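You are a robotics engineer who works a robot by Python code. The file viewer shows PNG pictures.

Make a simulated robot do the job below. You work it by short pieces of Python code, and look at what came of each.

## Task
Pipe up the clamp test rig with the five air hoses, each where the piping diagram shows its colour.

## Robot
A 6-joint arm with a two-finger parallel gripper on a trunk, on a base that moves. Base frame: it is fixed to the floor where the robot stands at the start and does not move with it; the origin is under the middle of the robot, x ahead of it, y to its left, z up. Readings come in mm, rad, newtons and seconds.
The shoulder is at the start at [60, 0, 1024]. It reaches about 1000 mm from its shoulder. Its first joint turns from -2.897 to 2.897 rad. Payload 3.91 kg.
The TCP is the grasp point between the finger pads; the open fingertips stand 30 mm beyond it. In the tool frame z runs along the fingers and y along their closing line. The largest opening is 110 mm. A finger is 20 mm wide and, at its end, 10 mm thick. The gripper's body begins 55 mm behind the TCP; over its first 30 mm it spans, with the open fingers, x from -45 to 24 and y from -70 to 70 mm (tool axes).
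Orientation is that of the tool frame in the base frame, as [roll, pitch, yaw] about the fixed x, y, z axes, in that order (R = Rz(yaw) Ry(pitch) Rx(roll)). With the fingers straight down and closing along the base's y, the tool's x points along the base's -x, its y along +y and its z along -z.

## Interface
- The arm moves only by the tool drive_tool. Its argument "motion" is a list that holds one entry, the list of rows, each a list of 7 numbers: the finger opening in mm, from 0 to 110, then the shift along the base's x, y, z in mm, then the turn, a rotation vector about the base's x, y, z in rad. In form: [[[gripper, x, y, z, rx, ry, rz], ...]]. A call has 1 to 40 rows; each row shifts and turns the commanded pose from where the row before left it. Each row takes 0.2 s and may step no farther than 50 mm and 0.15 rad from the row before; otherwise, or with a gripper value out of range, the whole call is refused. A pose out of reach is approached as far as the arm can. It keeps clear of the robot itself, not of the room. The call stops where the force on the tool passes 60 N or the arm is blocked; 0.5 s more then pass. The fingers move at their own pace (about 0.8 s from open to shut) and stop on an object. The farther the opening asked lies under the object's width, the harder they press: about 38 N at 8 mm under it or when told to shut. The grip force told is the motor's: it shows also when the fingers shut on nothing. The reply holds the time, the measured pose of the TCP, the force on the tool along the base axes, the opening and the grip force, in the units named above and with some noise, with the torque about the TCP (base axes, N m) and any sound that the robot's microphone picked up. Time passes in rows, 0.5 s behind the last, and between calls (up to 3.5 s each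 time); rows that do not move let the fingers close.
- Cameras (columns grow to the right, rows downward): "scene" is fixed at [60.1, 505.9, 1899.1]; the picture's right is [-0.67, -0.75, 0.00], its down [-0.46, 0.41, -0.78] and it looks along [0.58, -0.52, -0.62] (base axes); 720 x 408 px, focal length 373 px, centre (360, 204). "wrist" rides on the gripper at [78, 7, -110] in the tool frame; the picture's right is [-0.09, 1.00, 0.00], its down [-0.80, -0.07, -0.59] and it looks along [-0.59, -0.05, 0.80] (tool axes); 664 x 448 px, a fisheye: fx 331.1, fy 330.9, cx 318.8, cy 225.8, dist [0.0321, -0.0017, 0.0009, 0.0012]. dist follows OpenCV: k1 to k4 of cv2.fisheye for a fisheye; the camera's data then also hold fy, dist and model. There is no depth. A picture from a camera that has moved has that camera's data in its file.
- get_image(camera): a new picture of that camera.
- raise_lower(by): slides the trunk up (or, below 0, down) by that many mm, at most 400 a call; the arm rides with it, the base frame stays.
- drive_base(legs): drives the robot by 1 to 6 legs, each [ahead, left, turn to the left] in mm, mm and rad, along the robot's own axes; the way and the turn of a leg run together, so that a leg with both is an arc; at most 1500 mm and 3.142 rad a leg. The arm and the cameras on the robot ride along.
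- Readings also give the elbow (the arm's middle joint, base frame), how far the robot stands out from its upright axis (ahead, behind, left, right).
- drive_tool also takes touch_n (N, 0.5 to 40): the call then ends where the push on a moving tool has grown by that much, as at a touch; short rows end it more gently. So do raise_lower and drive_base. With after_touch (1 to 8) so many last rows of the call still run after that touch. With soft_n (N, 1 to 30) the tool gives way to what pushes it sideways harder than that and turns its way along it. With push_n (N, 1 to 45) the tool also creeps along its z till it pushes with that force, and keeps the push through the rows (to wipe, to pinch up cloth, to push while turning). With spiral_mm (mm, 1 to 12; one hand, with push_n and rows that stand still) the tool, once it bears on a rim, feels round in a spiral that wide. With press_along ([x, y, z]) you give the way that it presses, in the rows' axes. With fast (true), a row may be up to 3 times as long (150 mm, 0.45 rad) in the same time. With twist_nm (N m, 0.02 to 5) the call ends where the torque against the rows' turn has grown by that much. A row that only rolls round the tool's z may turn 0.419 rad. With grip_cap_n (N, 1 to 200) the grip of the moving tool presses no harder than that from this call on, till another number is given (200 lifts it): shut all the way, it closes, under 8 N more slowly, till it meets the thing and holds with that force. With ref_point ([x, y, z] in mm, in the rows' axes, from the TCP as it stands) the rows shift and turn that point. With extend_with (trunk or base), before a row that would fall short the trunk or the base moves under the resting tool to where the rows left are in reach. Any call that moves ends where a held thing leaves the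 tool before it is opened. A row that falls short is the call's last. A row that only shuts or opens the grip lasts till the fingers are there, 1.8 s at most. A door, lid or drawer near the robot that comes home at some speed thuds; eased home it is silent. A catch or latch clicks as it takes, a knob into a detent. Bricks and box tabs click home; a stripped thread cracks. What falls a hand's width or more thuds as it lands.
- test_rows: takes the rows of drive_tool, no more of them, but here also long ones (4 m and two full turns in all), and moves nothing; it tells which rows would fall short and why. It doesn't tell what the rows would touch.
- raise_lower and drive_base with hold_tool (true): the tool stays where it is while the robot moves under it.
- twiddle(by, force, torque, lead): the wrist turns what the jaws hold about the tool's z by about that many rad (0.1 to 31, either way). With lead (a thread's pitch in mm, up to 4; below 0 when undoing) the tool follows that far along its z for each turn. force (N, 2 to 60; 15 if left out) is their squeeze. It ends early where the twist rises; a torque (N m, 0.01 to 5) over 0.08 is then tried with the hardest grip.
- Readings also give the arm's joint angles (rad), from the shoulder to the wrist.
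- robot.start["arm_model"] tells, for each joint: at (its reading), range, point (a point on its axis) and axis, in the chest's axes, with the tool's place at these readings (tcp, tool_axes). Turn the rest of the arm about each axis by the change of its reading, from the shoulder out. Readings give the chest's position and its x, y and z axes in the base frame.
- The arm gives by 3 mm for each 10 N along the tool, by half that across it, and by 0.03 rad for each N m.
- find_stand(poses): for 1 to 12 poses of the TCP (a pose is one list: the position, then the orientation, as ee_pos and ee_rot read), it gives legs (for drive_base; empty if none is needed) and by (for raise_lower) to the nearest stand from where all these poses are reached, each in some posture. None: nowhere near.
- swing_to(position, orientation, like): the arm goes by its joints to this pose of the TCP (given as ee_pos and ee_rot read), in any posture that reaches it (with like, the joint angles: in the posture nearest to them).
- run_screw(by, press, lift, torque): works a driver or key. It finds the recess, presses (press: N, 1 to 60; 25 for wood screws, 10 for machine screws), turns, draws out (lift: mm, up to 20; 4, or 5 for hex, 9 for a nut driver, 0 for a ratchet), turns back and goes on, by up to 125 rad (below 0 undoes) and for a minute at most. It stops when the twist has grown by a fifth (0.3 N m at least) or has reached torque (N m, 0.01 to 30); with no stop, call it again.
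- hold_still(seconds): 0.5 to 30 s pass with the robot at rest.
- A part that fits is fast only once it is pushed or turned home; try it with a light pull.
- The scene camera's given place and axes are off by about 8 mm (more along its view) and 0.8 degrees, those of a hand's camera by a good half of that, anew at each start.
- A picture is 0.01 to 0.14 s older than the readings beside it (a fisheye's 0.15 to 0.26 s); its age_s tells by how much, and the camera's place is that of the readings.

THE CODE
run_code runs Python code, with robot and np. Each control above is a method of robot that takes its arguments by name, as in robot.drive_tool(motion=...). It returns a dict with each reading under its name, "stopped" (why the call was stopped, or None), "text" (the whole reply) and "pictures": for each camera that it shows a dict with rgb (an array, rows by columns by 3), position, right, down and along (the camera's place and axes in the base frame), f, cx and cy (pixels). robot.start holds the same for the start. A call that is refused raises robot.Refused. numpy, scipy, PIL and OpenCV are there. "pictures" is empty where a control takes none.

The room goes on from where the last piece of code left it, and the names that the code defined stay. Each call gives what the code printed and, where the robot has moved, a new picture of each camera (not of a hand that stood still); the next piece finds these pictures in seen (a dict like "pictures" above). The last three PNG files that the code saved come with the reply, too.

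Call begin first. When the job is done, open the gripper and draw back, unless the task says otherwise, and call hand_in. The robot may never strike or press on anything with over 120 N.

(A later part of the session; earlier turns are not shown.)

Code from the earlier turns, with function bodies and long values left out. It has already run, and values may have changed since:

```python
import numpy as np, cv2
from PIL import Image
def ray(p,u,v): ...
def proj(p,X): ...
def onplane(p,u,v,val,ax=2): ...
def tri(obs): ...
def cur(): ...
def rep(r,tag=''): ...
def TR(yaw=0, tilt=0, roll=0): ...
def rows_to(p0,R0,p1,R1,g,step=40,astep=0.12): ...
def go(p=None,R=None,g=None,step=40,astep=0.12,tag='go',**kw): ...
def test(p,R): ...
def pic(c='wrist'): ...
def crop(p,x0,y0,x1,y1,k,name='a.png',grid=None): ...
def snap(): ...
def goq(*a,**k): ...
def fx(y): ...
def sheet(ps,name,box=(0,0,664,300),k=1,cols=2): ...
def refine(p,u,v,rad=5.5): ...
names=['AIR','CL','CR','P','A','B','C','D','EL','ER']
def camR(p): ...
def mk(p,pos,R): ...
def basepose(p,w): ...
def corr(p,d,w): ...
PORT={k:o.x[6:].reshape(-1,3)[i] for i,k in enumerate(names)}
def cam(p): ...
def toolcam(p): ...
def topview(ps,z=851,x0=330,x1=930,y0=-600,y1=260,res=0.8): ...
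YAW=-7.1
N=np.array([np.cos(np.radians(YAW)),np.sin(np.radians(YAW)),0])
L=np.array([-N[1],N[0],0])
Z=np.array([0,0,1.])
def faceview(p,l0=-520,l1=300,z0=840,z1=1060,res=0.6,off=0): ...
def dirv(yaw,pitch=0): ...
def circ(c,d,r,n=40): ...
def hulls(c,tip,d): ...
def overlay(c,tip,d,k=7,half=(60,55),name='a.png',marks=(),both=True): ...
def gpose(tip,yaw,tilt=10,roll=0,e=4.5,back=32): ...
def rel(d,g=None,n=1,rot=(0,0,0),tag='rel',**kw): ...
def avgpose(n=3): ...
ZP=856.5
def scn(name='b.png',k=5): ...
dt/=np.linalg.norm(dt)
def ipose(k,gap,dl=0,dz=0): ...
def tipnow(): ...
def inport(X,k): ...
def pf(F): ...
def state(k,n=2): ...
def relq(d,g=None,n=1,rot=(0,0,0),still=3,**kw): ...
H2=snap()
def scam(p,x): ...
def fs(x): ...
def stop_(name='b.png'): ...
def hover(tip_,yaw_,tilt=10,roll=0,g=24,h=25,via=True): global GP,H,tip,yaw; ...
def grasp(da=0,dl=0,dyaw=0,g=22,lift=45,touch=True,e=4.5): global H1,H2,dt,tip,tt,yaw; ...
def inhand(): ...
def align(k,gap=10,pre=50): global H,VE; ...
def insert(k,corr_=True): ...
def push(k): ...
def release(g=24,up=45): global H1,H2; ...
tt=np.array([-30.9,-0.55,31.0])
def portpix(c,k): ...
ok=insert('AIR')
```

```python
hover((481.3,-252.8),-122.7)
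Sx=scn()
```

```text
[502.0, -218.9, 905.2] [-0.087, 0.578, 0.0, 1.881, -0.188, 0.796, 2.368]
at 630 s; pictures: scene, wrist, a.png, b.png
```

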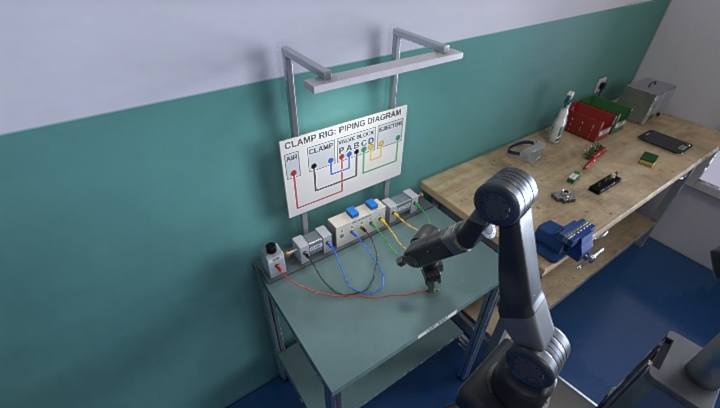

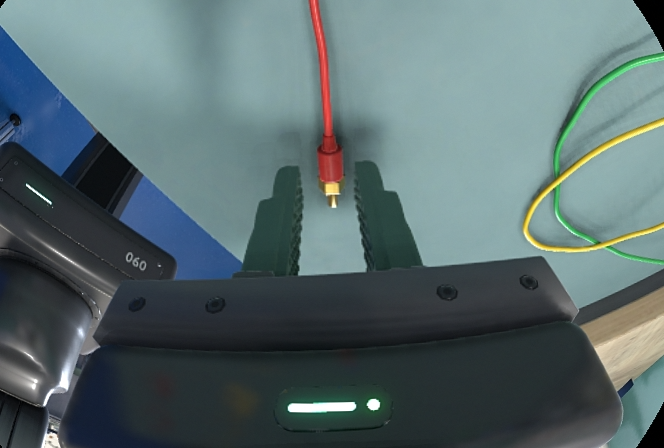

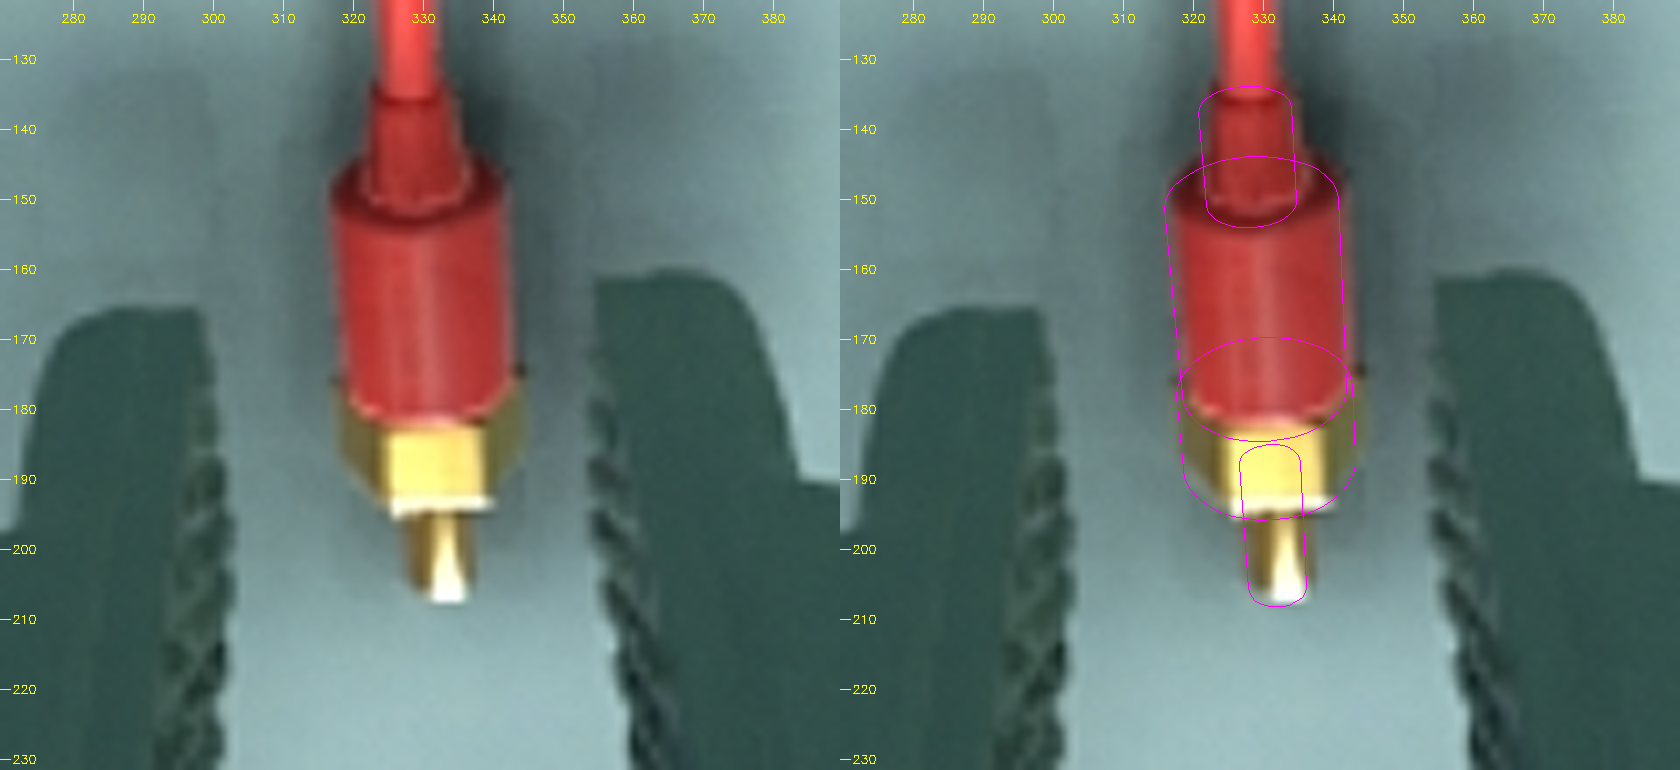

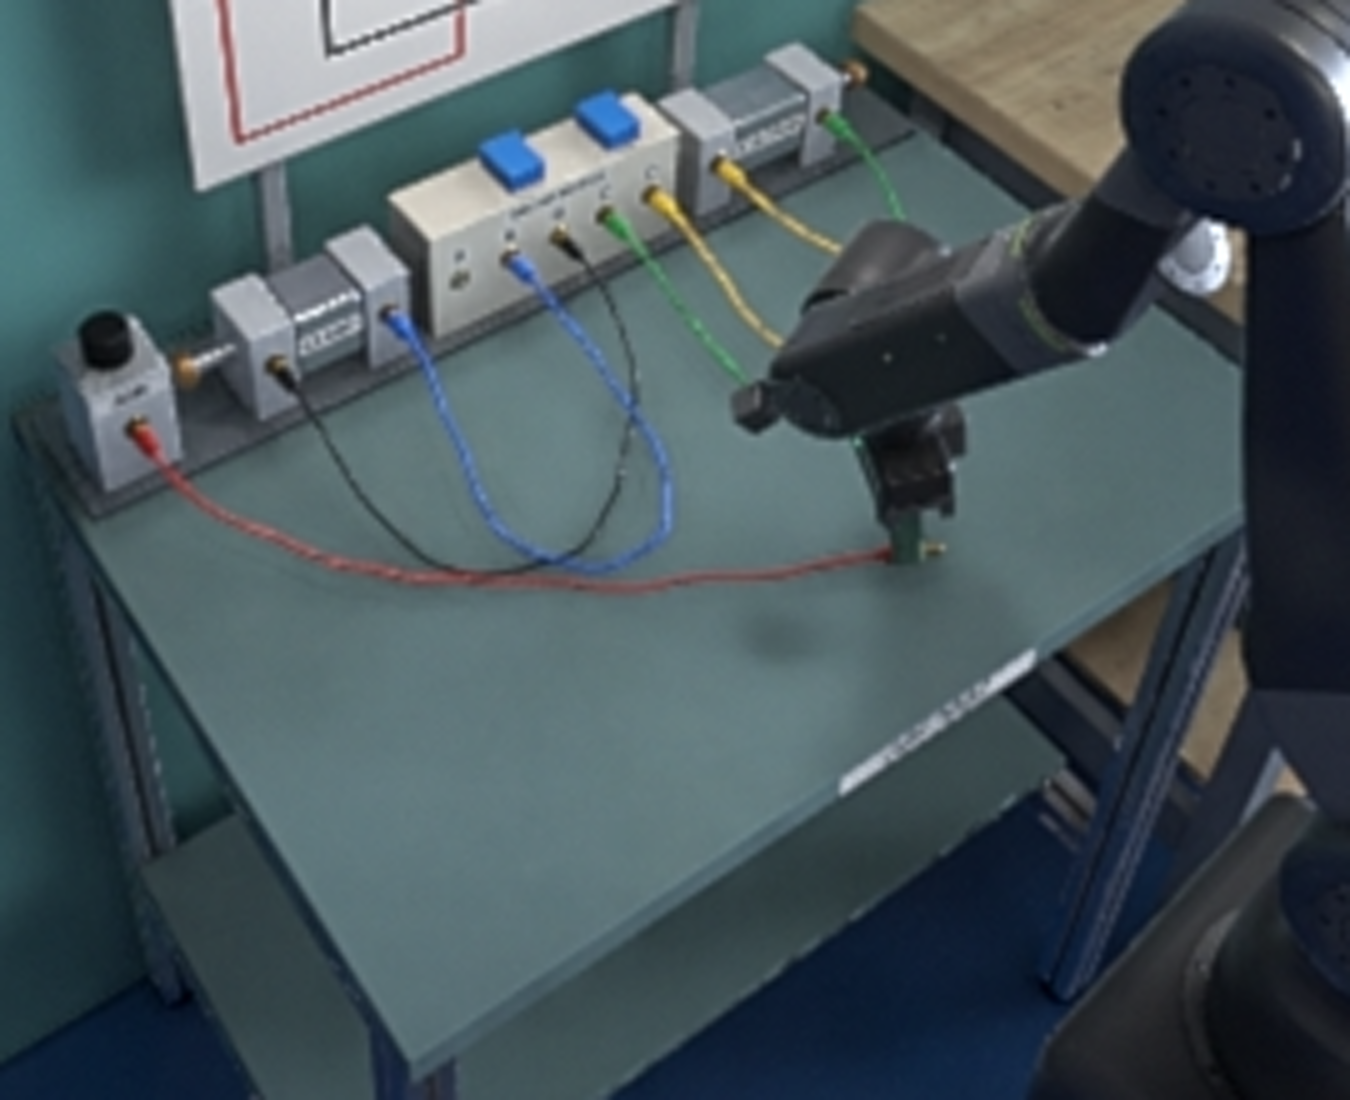

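```python
grasp(da=-0.3,dl=0.9,lift=20);Image.open('a.png').save('c.png')
if 10.5<H2['op']<14.5:
    goq([505,-170,920],TR(-122,10),step=15,astep=0.08)
    goq([545,-160,1000],TR(-105,10),step=20,astep=0.08)
    goq([660,-150,1010],TR(-55,10),step=20,astep=0.08)
    goq([755,-125,985],TR(-12,10),step=20,astep=0.08)
    align('P')
    Sx=scn()
```

```text
touch [502.4, -222.8, 882.6] planned [ 501.899 -222.379  881.613] True
grip 13.3 38.1 [-0.3 -0.2  0. ] []
tt [-32.671  -0.87   31.354] dt [-0.984 -0.009  0.179]
lift 13.3 [-0.1 -0.2  0.4] []
FK tip [-10.43   0.73   0.8 ] dir [ 1.     0.004 -0.003]
visual tip [-10.43   0.98  -0.28]
at 654 s; pictures: scene, wrist, c.png, a.png, b.png
```

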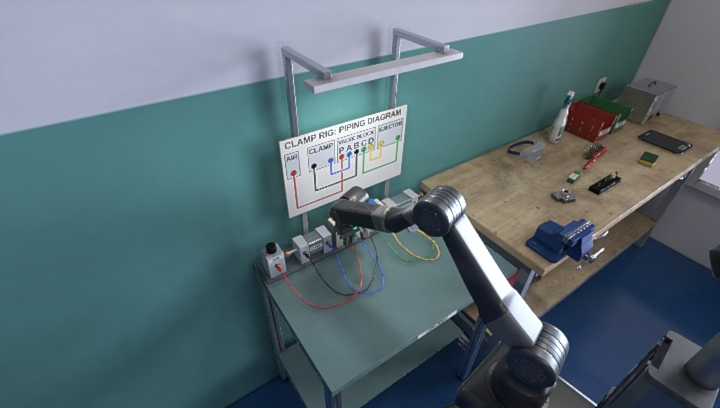

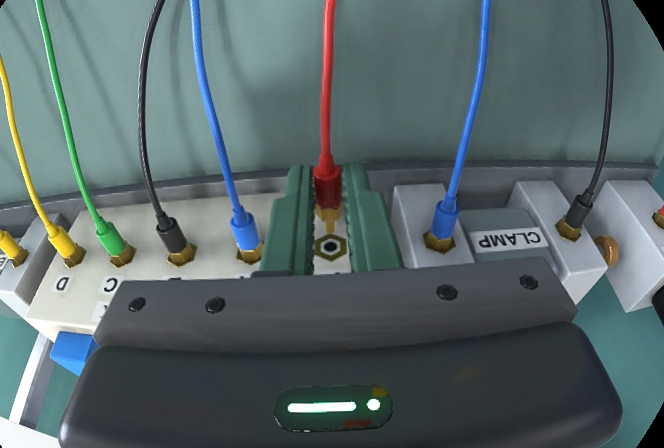

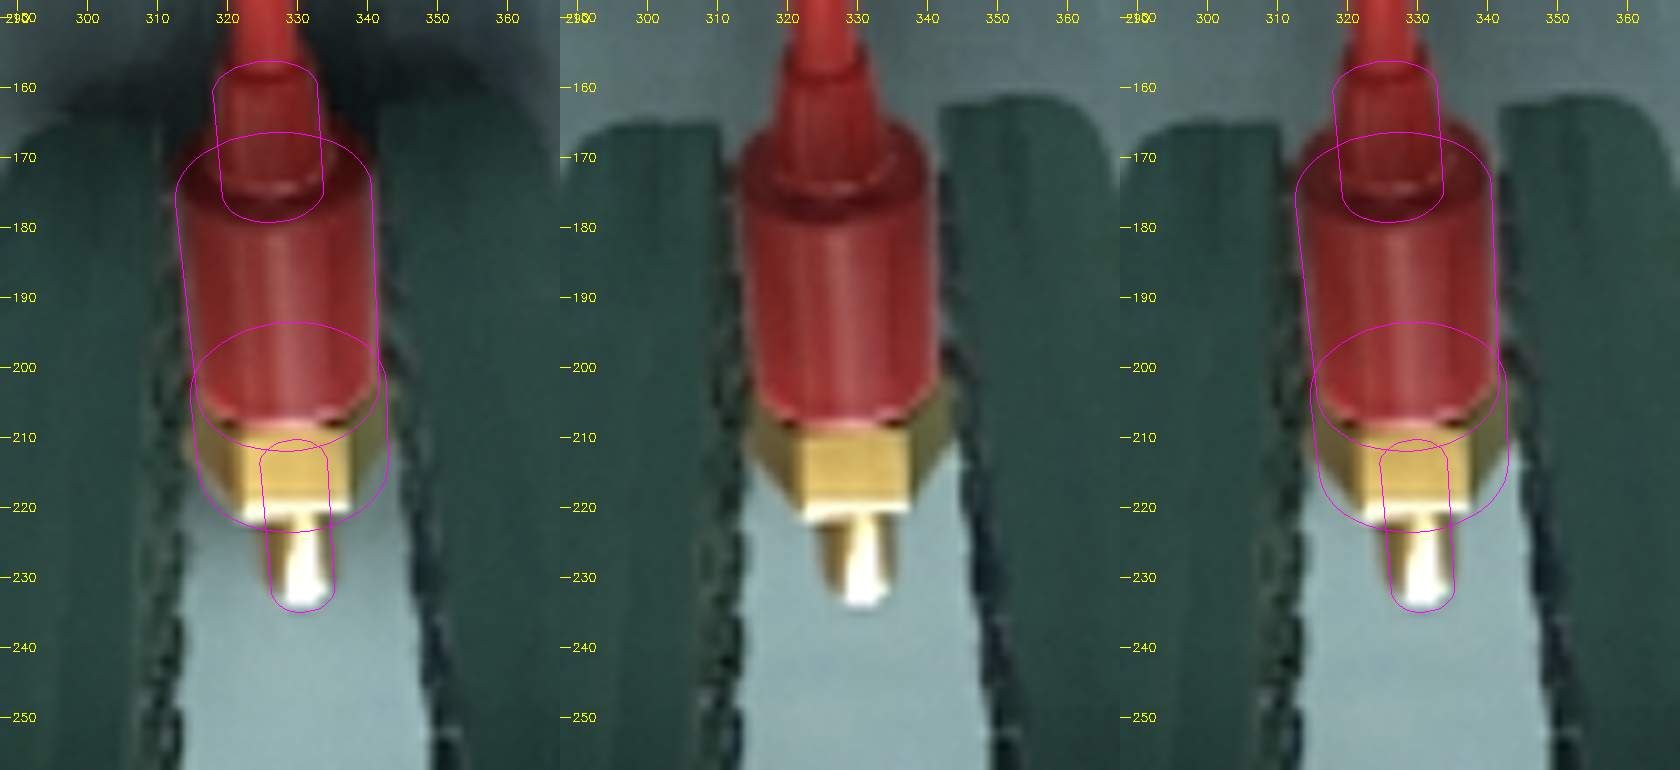

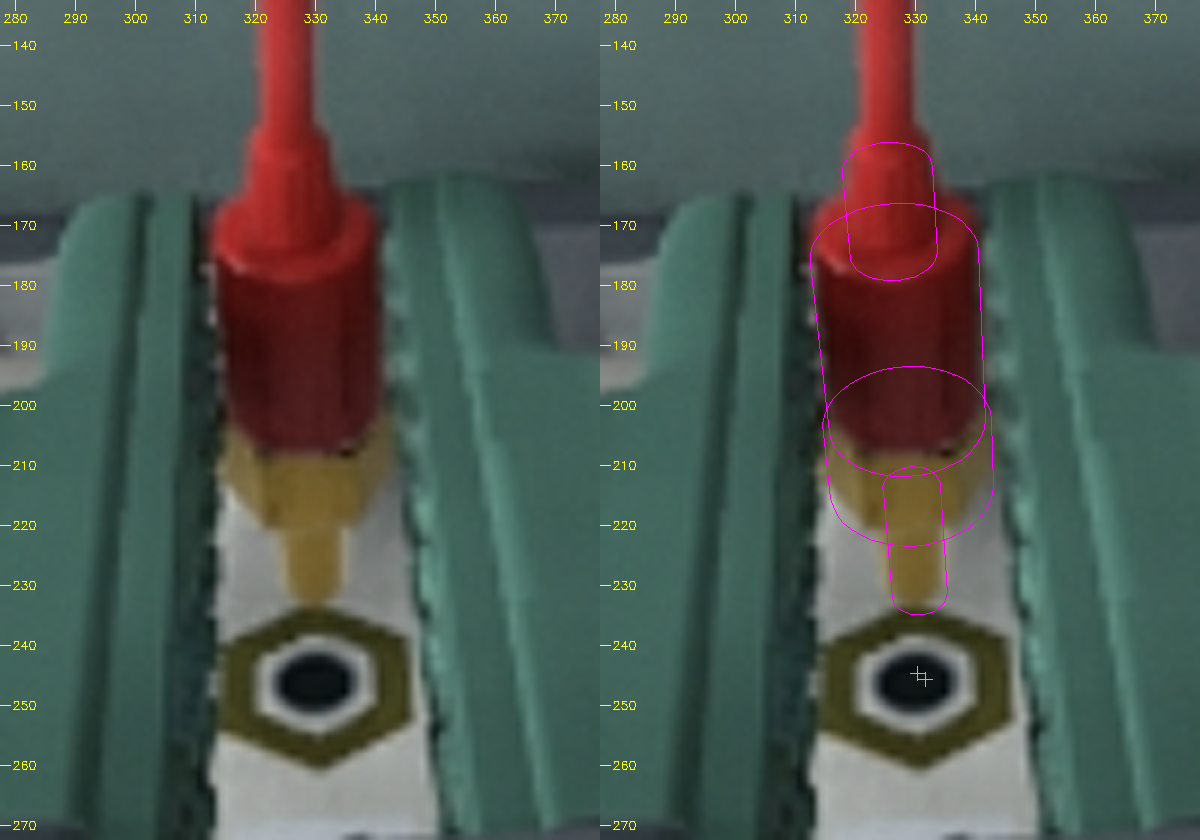

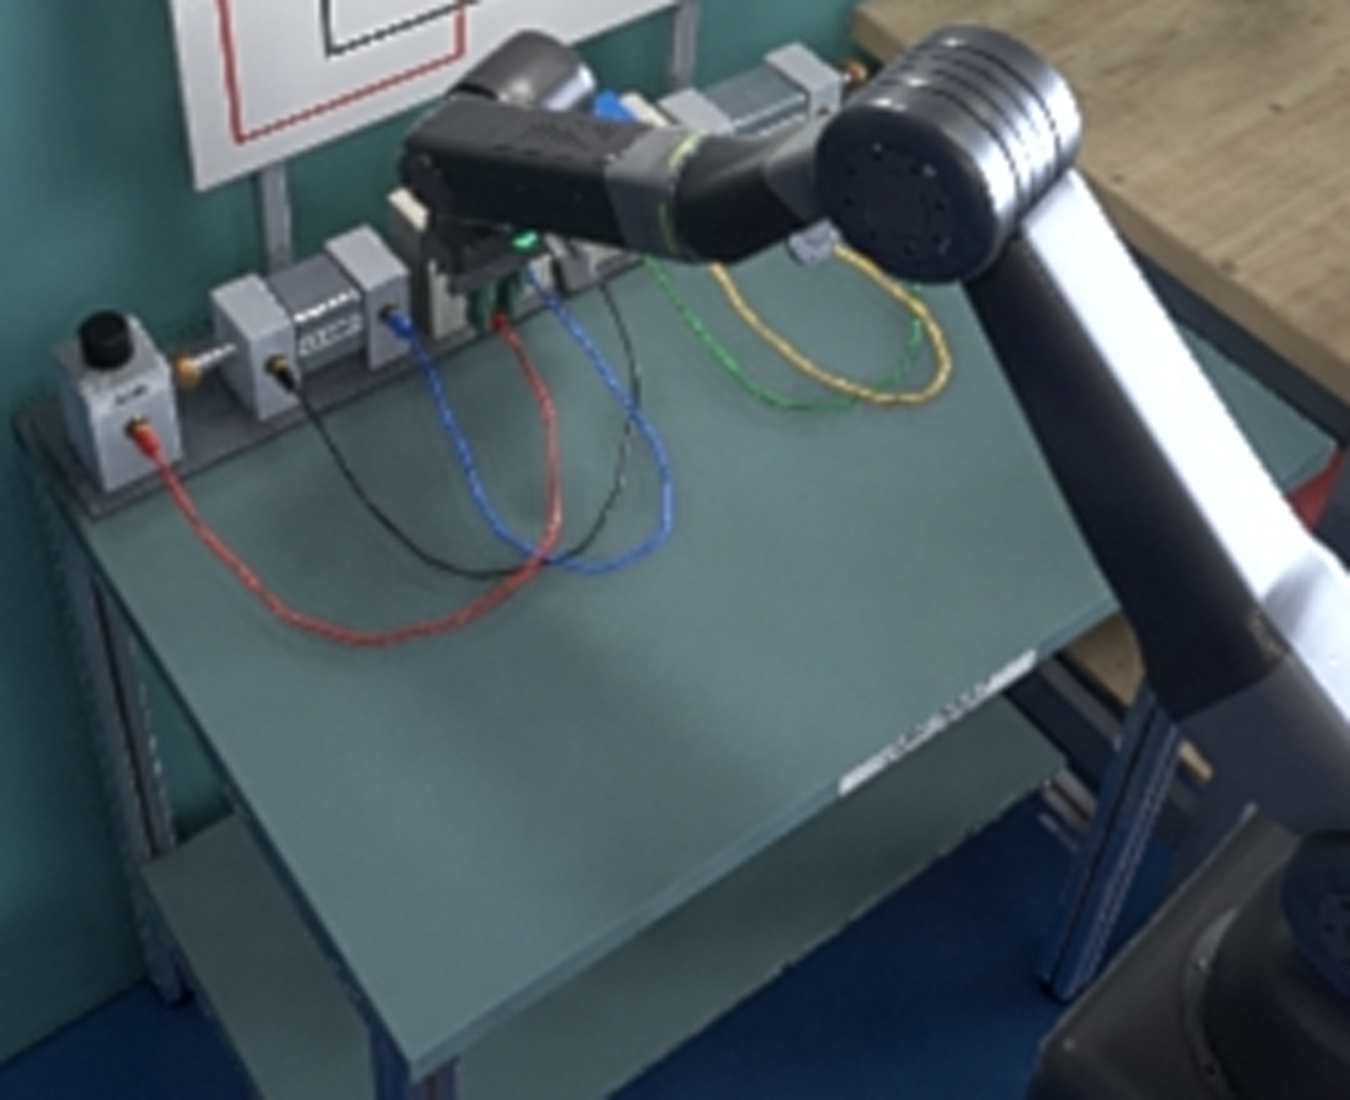

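```python
tt=tt-0.9*dt;tt[1]=-1.0;VE=np.array([-11.3,0.55,0.1])
ok=insert('P');print(ok)
if ok:
    release()
    goq([770,-130,1030],None)
```

```text
pre [-2.65  0.2   0.3 ] [ 0.  -0.1  0.2] []
touch [ 6.14 -0.66  0.3 ] [-1.6  1.2 -0.1]
 push [ 6.34 -0.81  0.26] [-4.5  0.5 -0.2] 13.3 []
 push [10.26  0.25 -0.36] [-3.3  0.2  0.9] 13.3 []
 push [10.75  0.22 -0.3 ] [-5.3  0.5  0.8] 13.3 []
 push [ 9.9  -0.32  0.15] [-8.3 -0.1  1.5] 13.3 []
 push [10.25 -0.27  0.08] [-9.7 -0.1  1.9] 13.3 []
 push [11.07  0.56 -0.42] [-11.9  -0.4   2.2] 13.3 []
 push [13.56 -0.37 -0.45] [-11.   -0.5   2.1] 13.3 []
 push [16.46  0.12  0.68] [-10.2  -1.1   1. ] 13.3 ['heard: snap']
 push [16.46  0.2   0.63] [-13.3  -1.4   1.4] 13.3 []
 push [16.57  0.15  0.63] [-15.5   0.    2.8] 13.3 []
 push [16.64  0.21  0.65] [-18.5  -0.5   0.8] 13.3 []
 ease [16.63  0.23  0.99] [-4.6 -0.8  0.1]
 pull [16.6   0.18  1.  ] [-0.8  0.3 -0.8] []
 pull [16.58  0.11  1.16] [ 4.5  0.9 -1.4] []
 home [16.6   0.18  0.96] [-13.1  -0.3   2. ] []
 rest [16.55  0.18  1.03] [-2.7  0.4  0.1]
True
open [-0.8 -0.2  0. ] 24.3 []
up [-0.1  0.2 -0.3] []
at 682 s; pictures: scene, wrist, a.png
```

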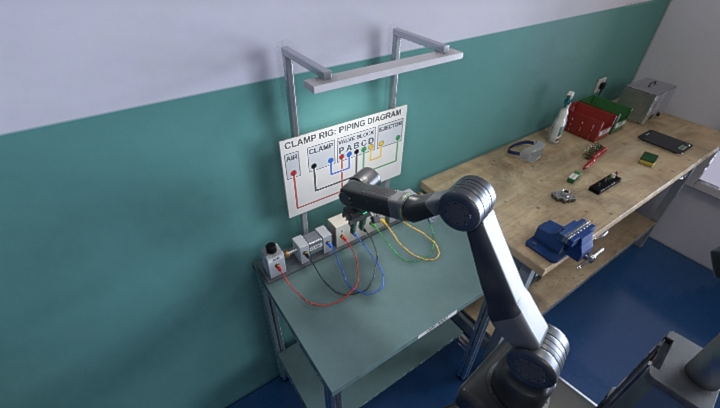

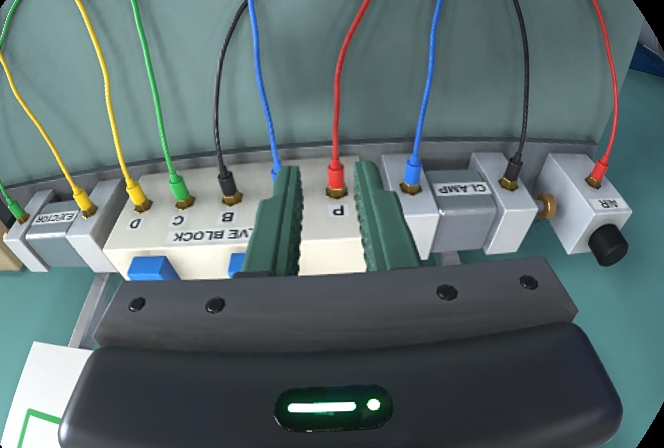

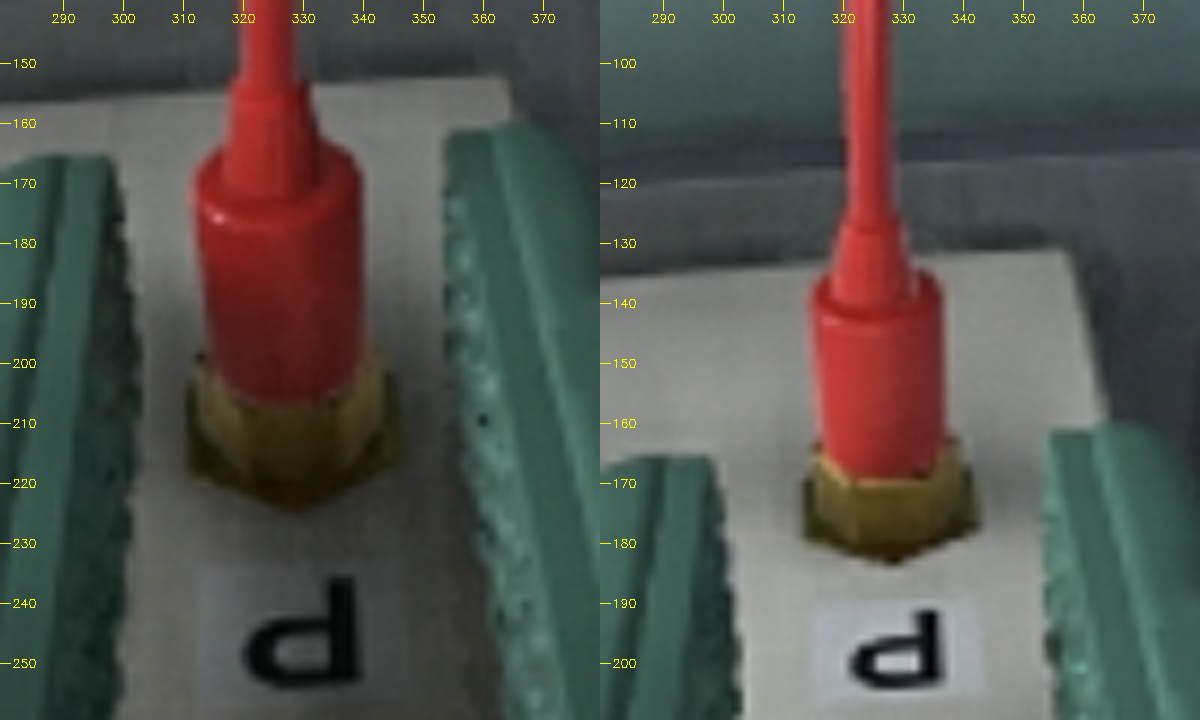

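```python
tiles={}
for ks in (['AIR','CL'],['CR','P'],['A','B'],['C','D'],['EL','ER']):
    m=np.mean([PORT[k] for k in ks],0)
    p=m-40*N-0*L;p[2]=1025
    r=goq(p,TR(YAW,-3),g=110)
    if r['stopped']:break
    Hh=snap();c=cam(Hh)
    for k in ks:
        u,v=proj(c,PORT[k]-14*N)
        t=crop(Hh,int(u)-22,int(v)-30,int(u)+22,int(v)+30,6,None)
        cv2.putText(t,k,(5,20),0,0.7,(255,0,255),2);tiles[k]=t
Image.fromarray(np.vstack([np.hstack([tiles[k] for k in names[:5]]),np.hstack([tiles[k] for k in names[5:]])])).save('a.png')
goq([680,-200,1120],TR(YAW,10))
goq([640,-150,1230],TR(YAW,48))
Hh=snap()
Image.fromarray(faceview(cam(Hh),l0=-400,l1=260,z0=850,z1=1400,res=0.6,off=90)).save('b.png')
```

```text
at 697 s; pictures: scene, wrist, a.png, b.png
```

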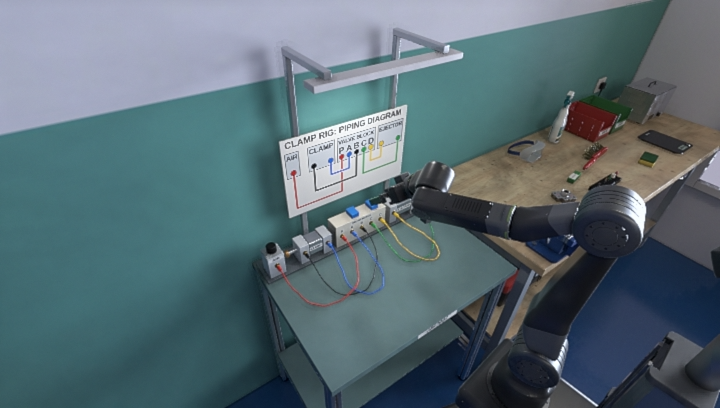

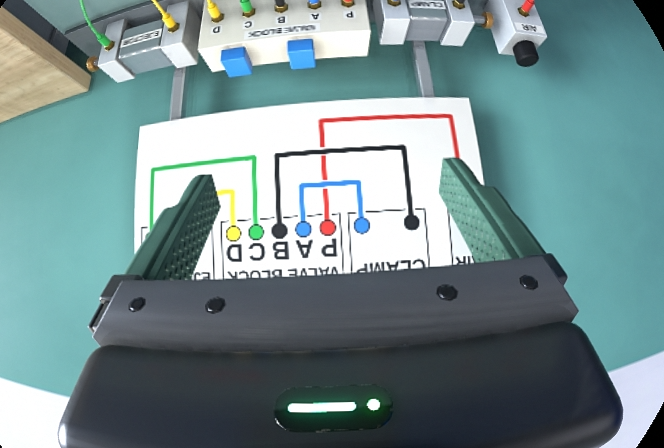

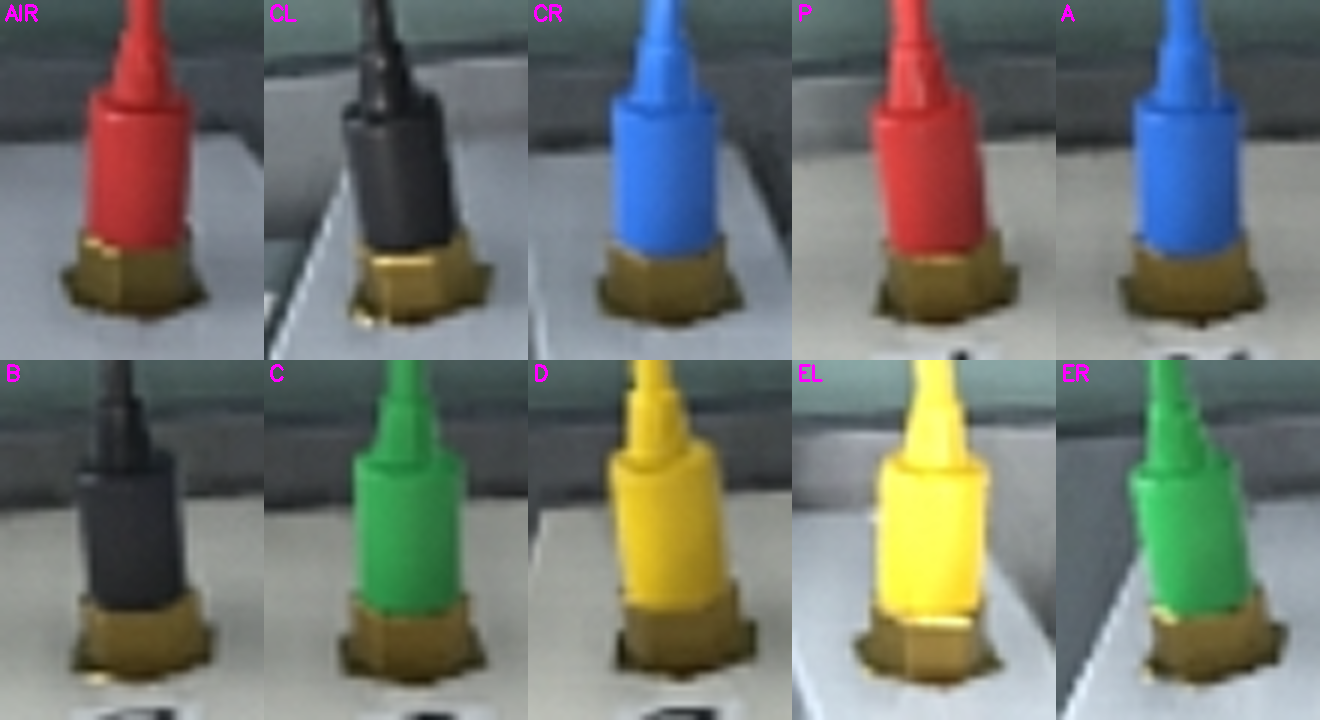

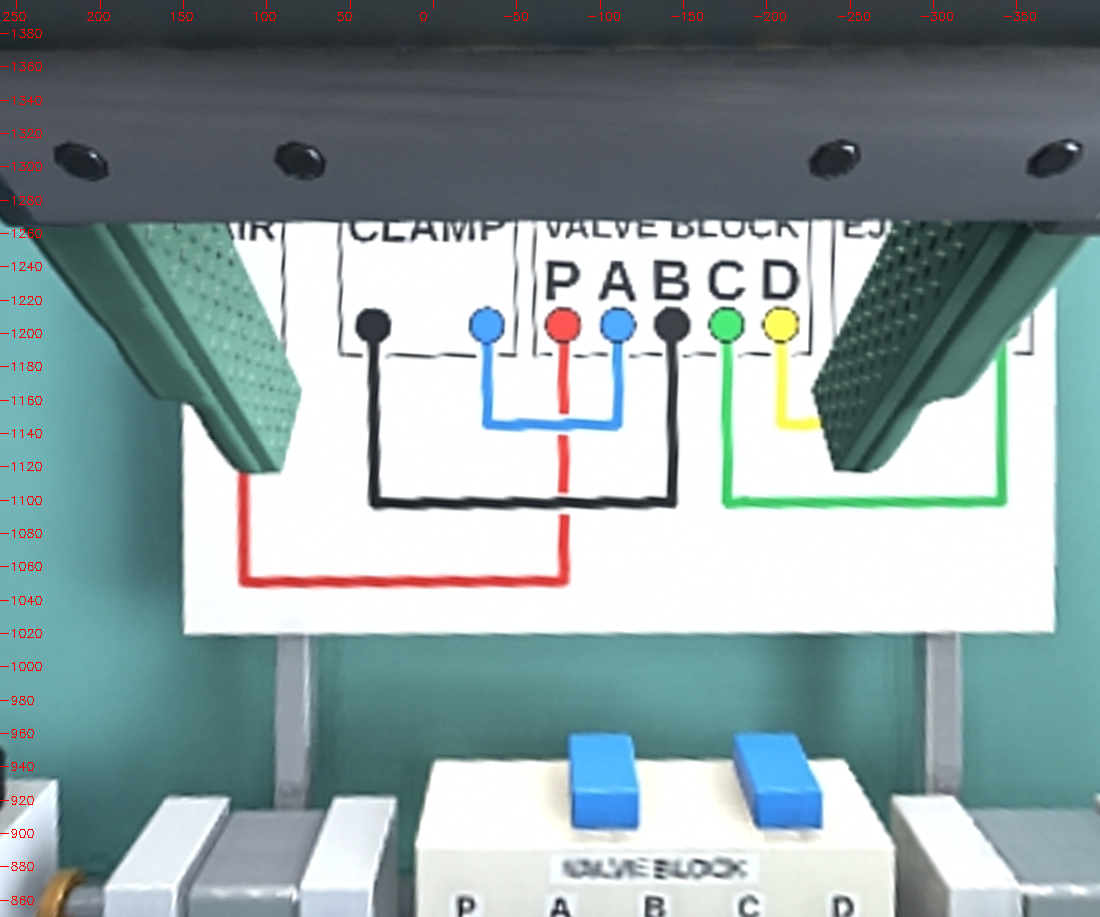

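```python
goq([620,-170,1200],TR(YAW,0),g=110)
go([470,-330,1200],TR(YAW,0),g=110)
r=rep(robot.hold_still(seconds=3))
Sx=pic('scene');crop(Sx,240,90,530,400,4,'a.png')
```

```text
go t 701.2 pos [471.0, -329.7, 1198.7] rot [3.137, 0.0, 3.018] F [-0.9, -0.9, 0.7] T [-0.01, -0.01, -0.02] op 110.2 gf 0.0 stop None
    ["joints allow a turn about the tool's z of: [3.142, -2.793]"]
 t 704.2 pos [471.1, -329.6, 1198.7] rot [3.137, 0.0, 3.018] F [-0.1, -0.5, -0.3] T [-0.01, 0.02, -0.02] op 110.2 gf 0.1 stop None
    ['mean force: [0.12, 0.06, -0.19]']
at 704 s; pictures: scene, wrist, a.png
```

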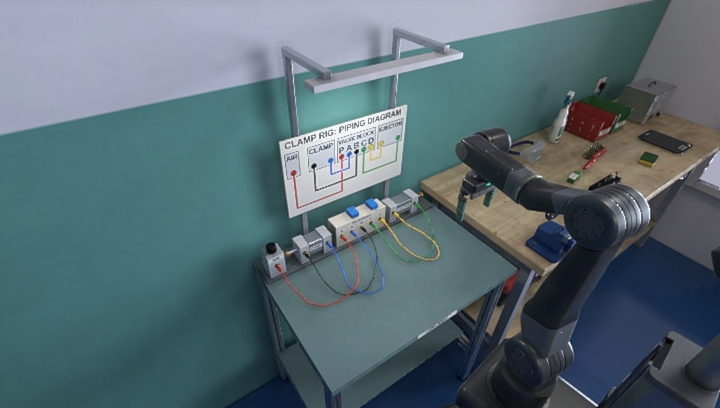

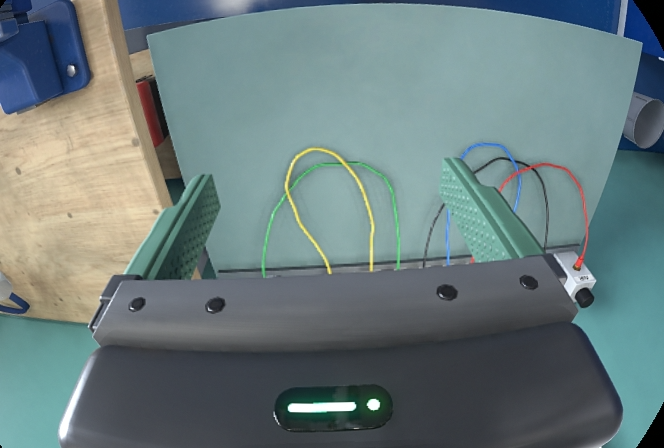

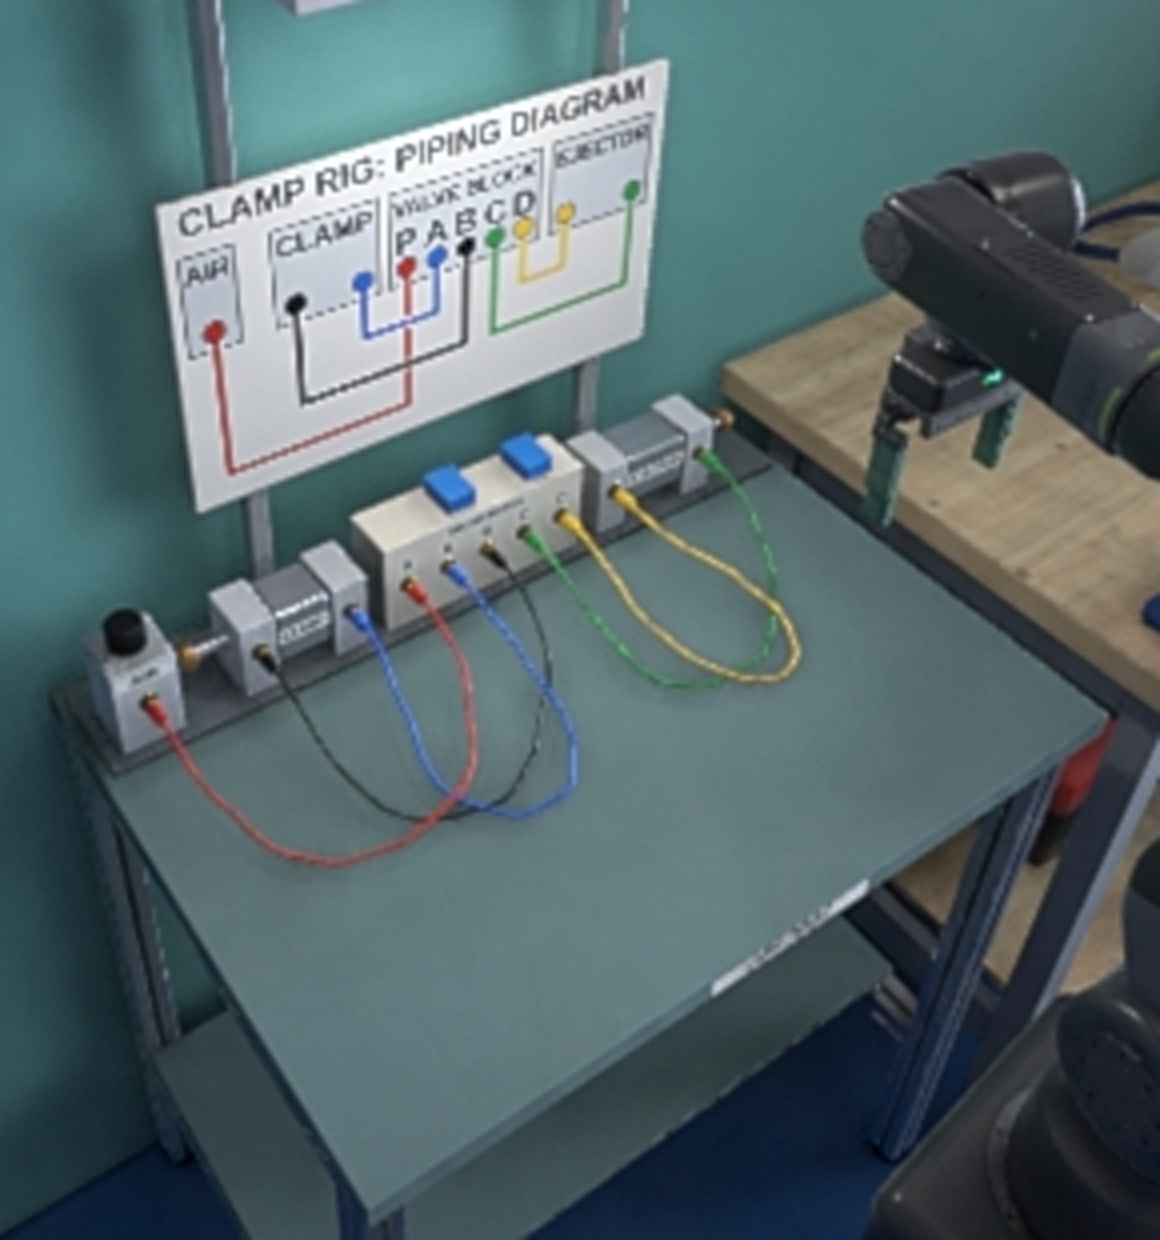

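Request:
hand_in()

```text
Handed in.
```

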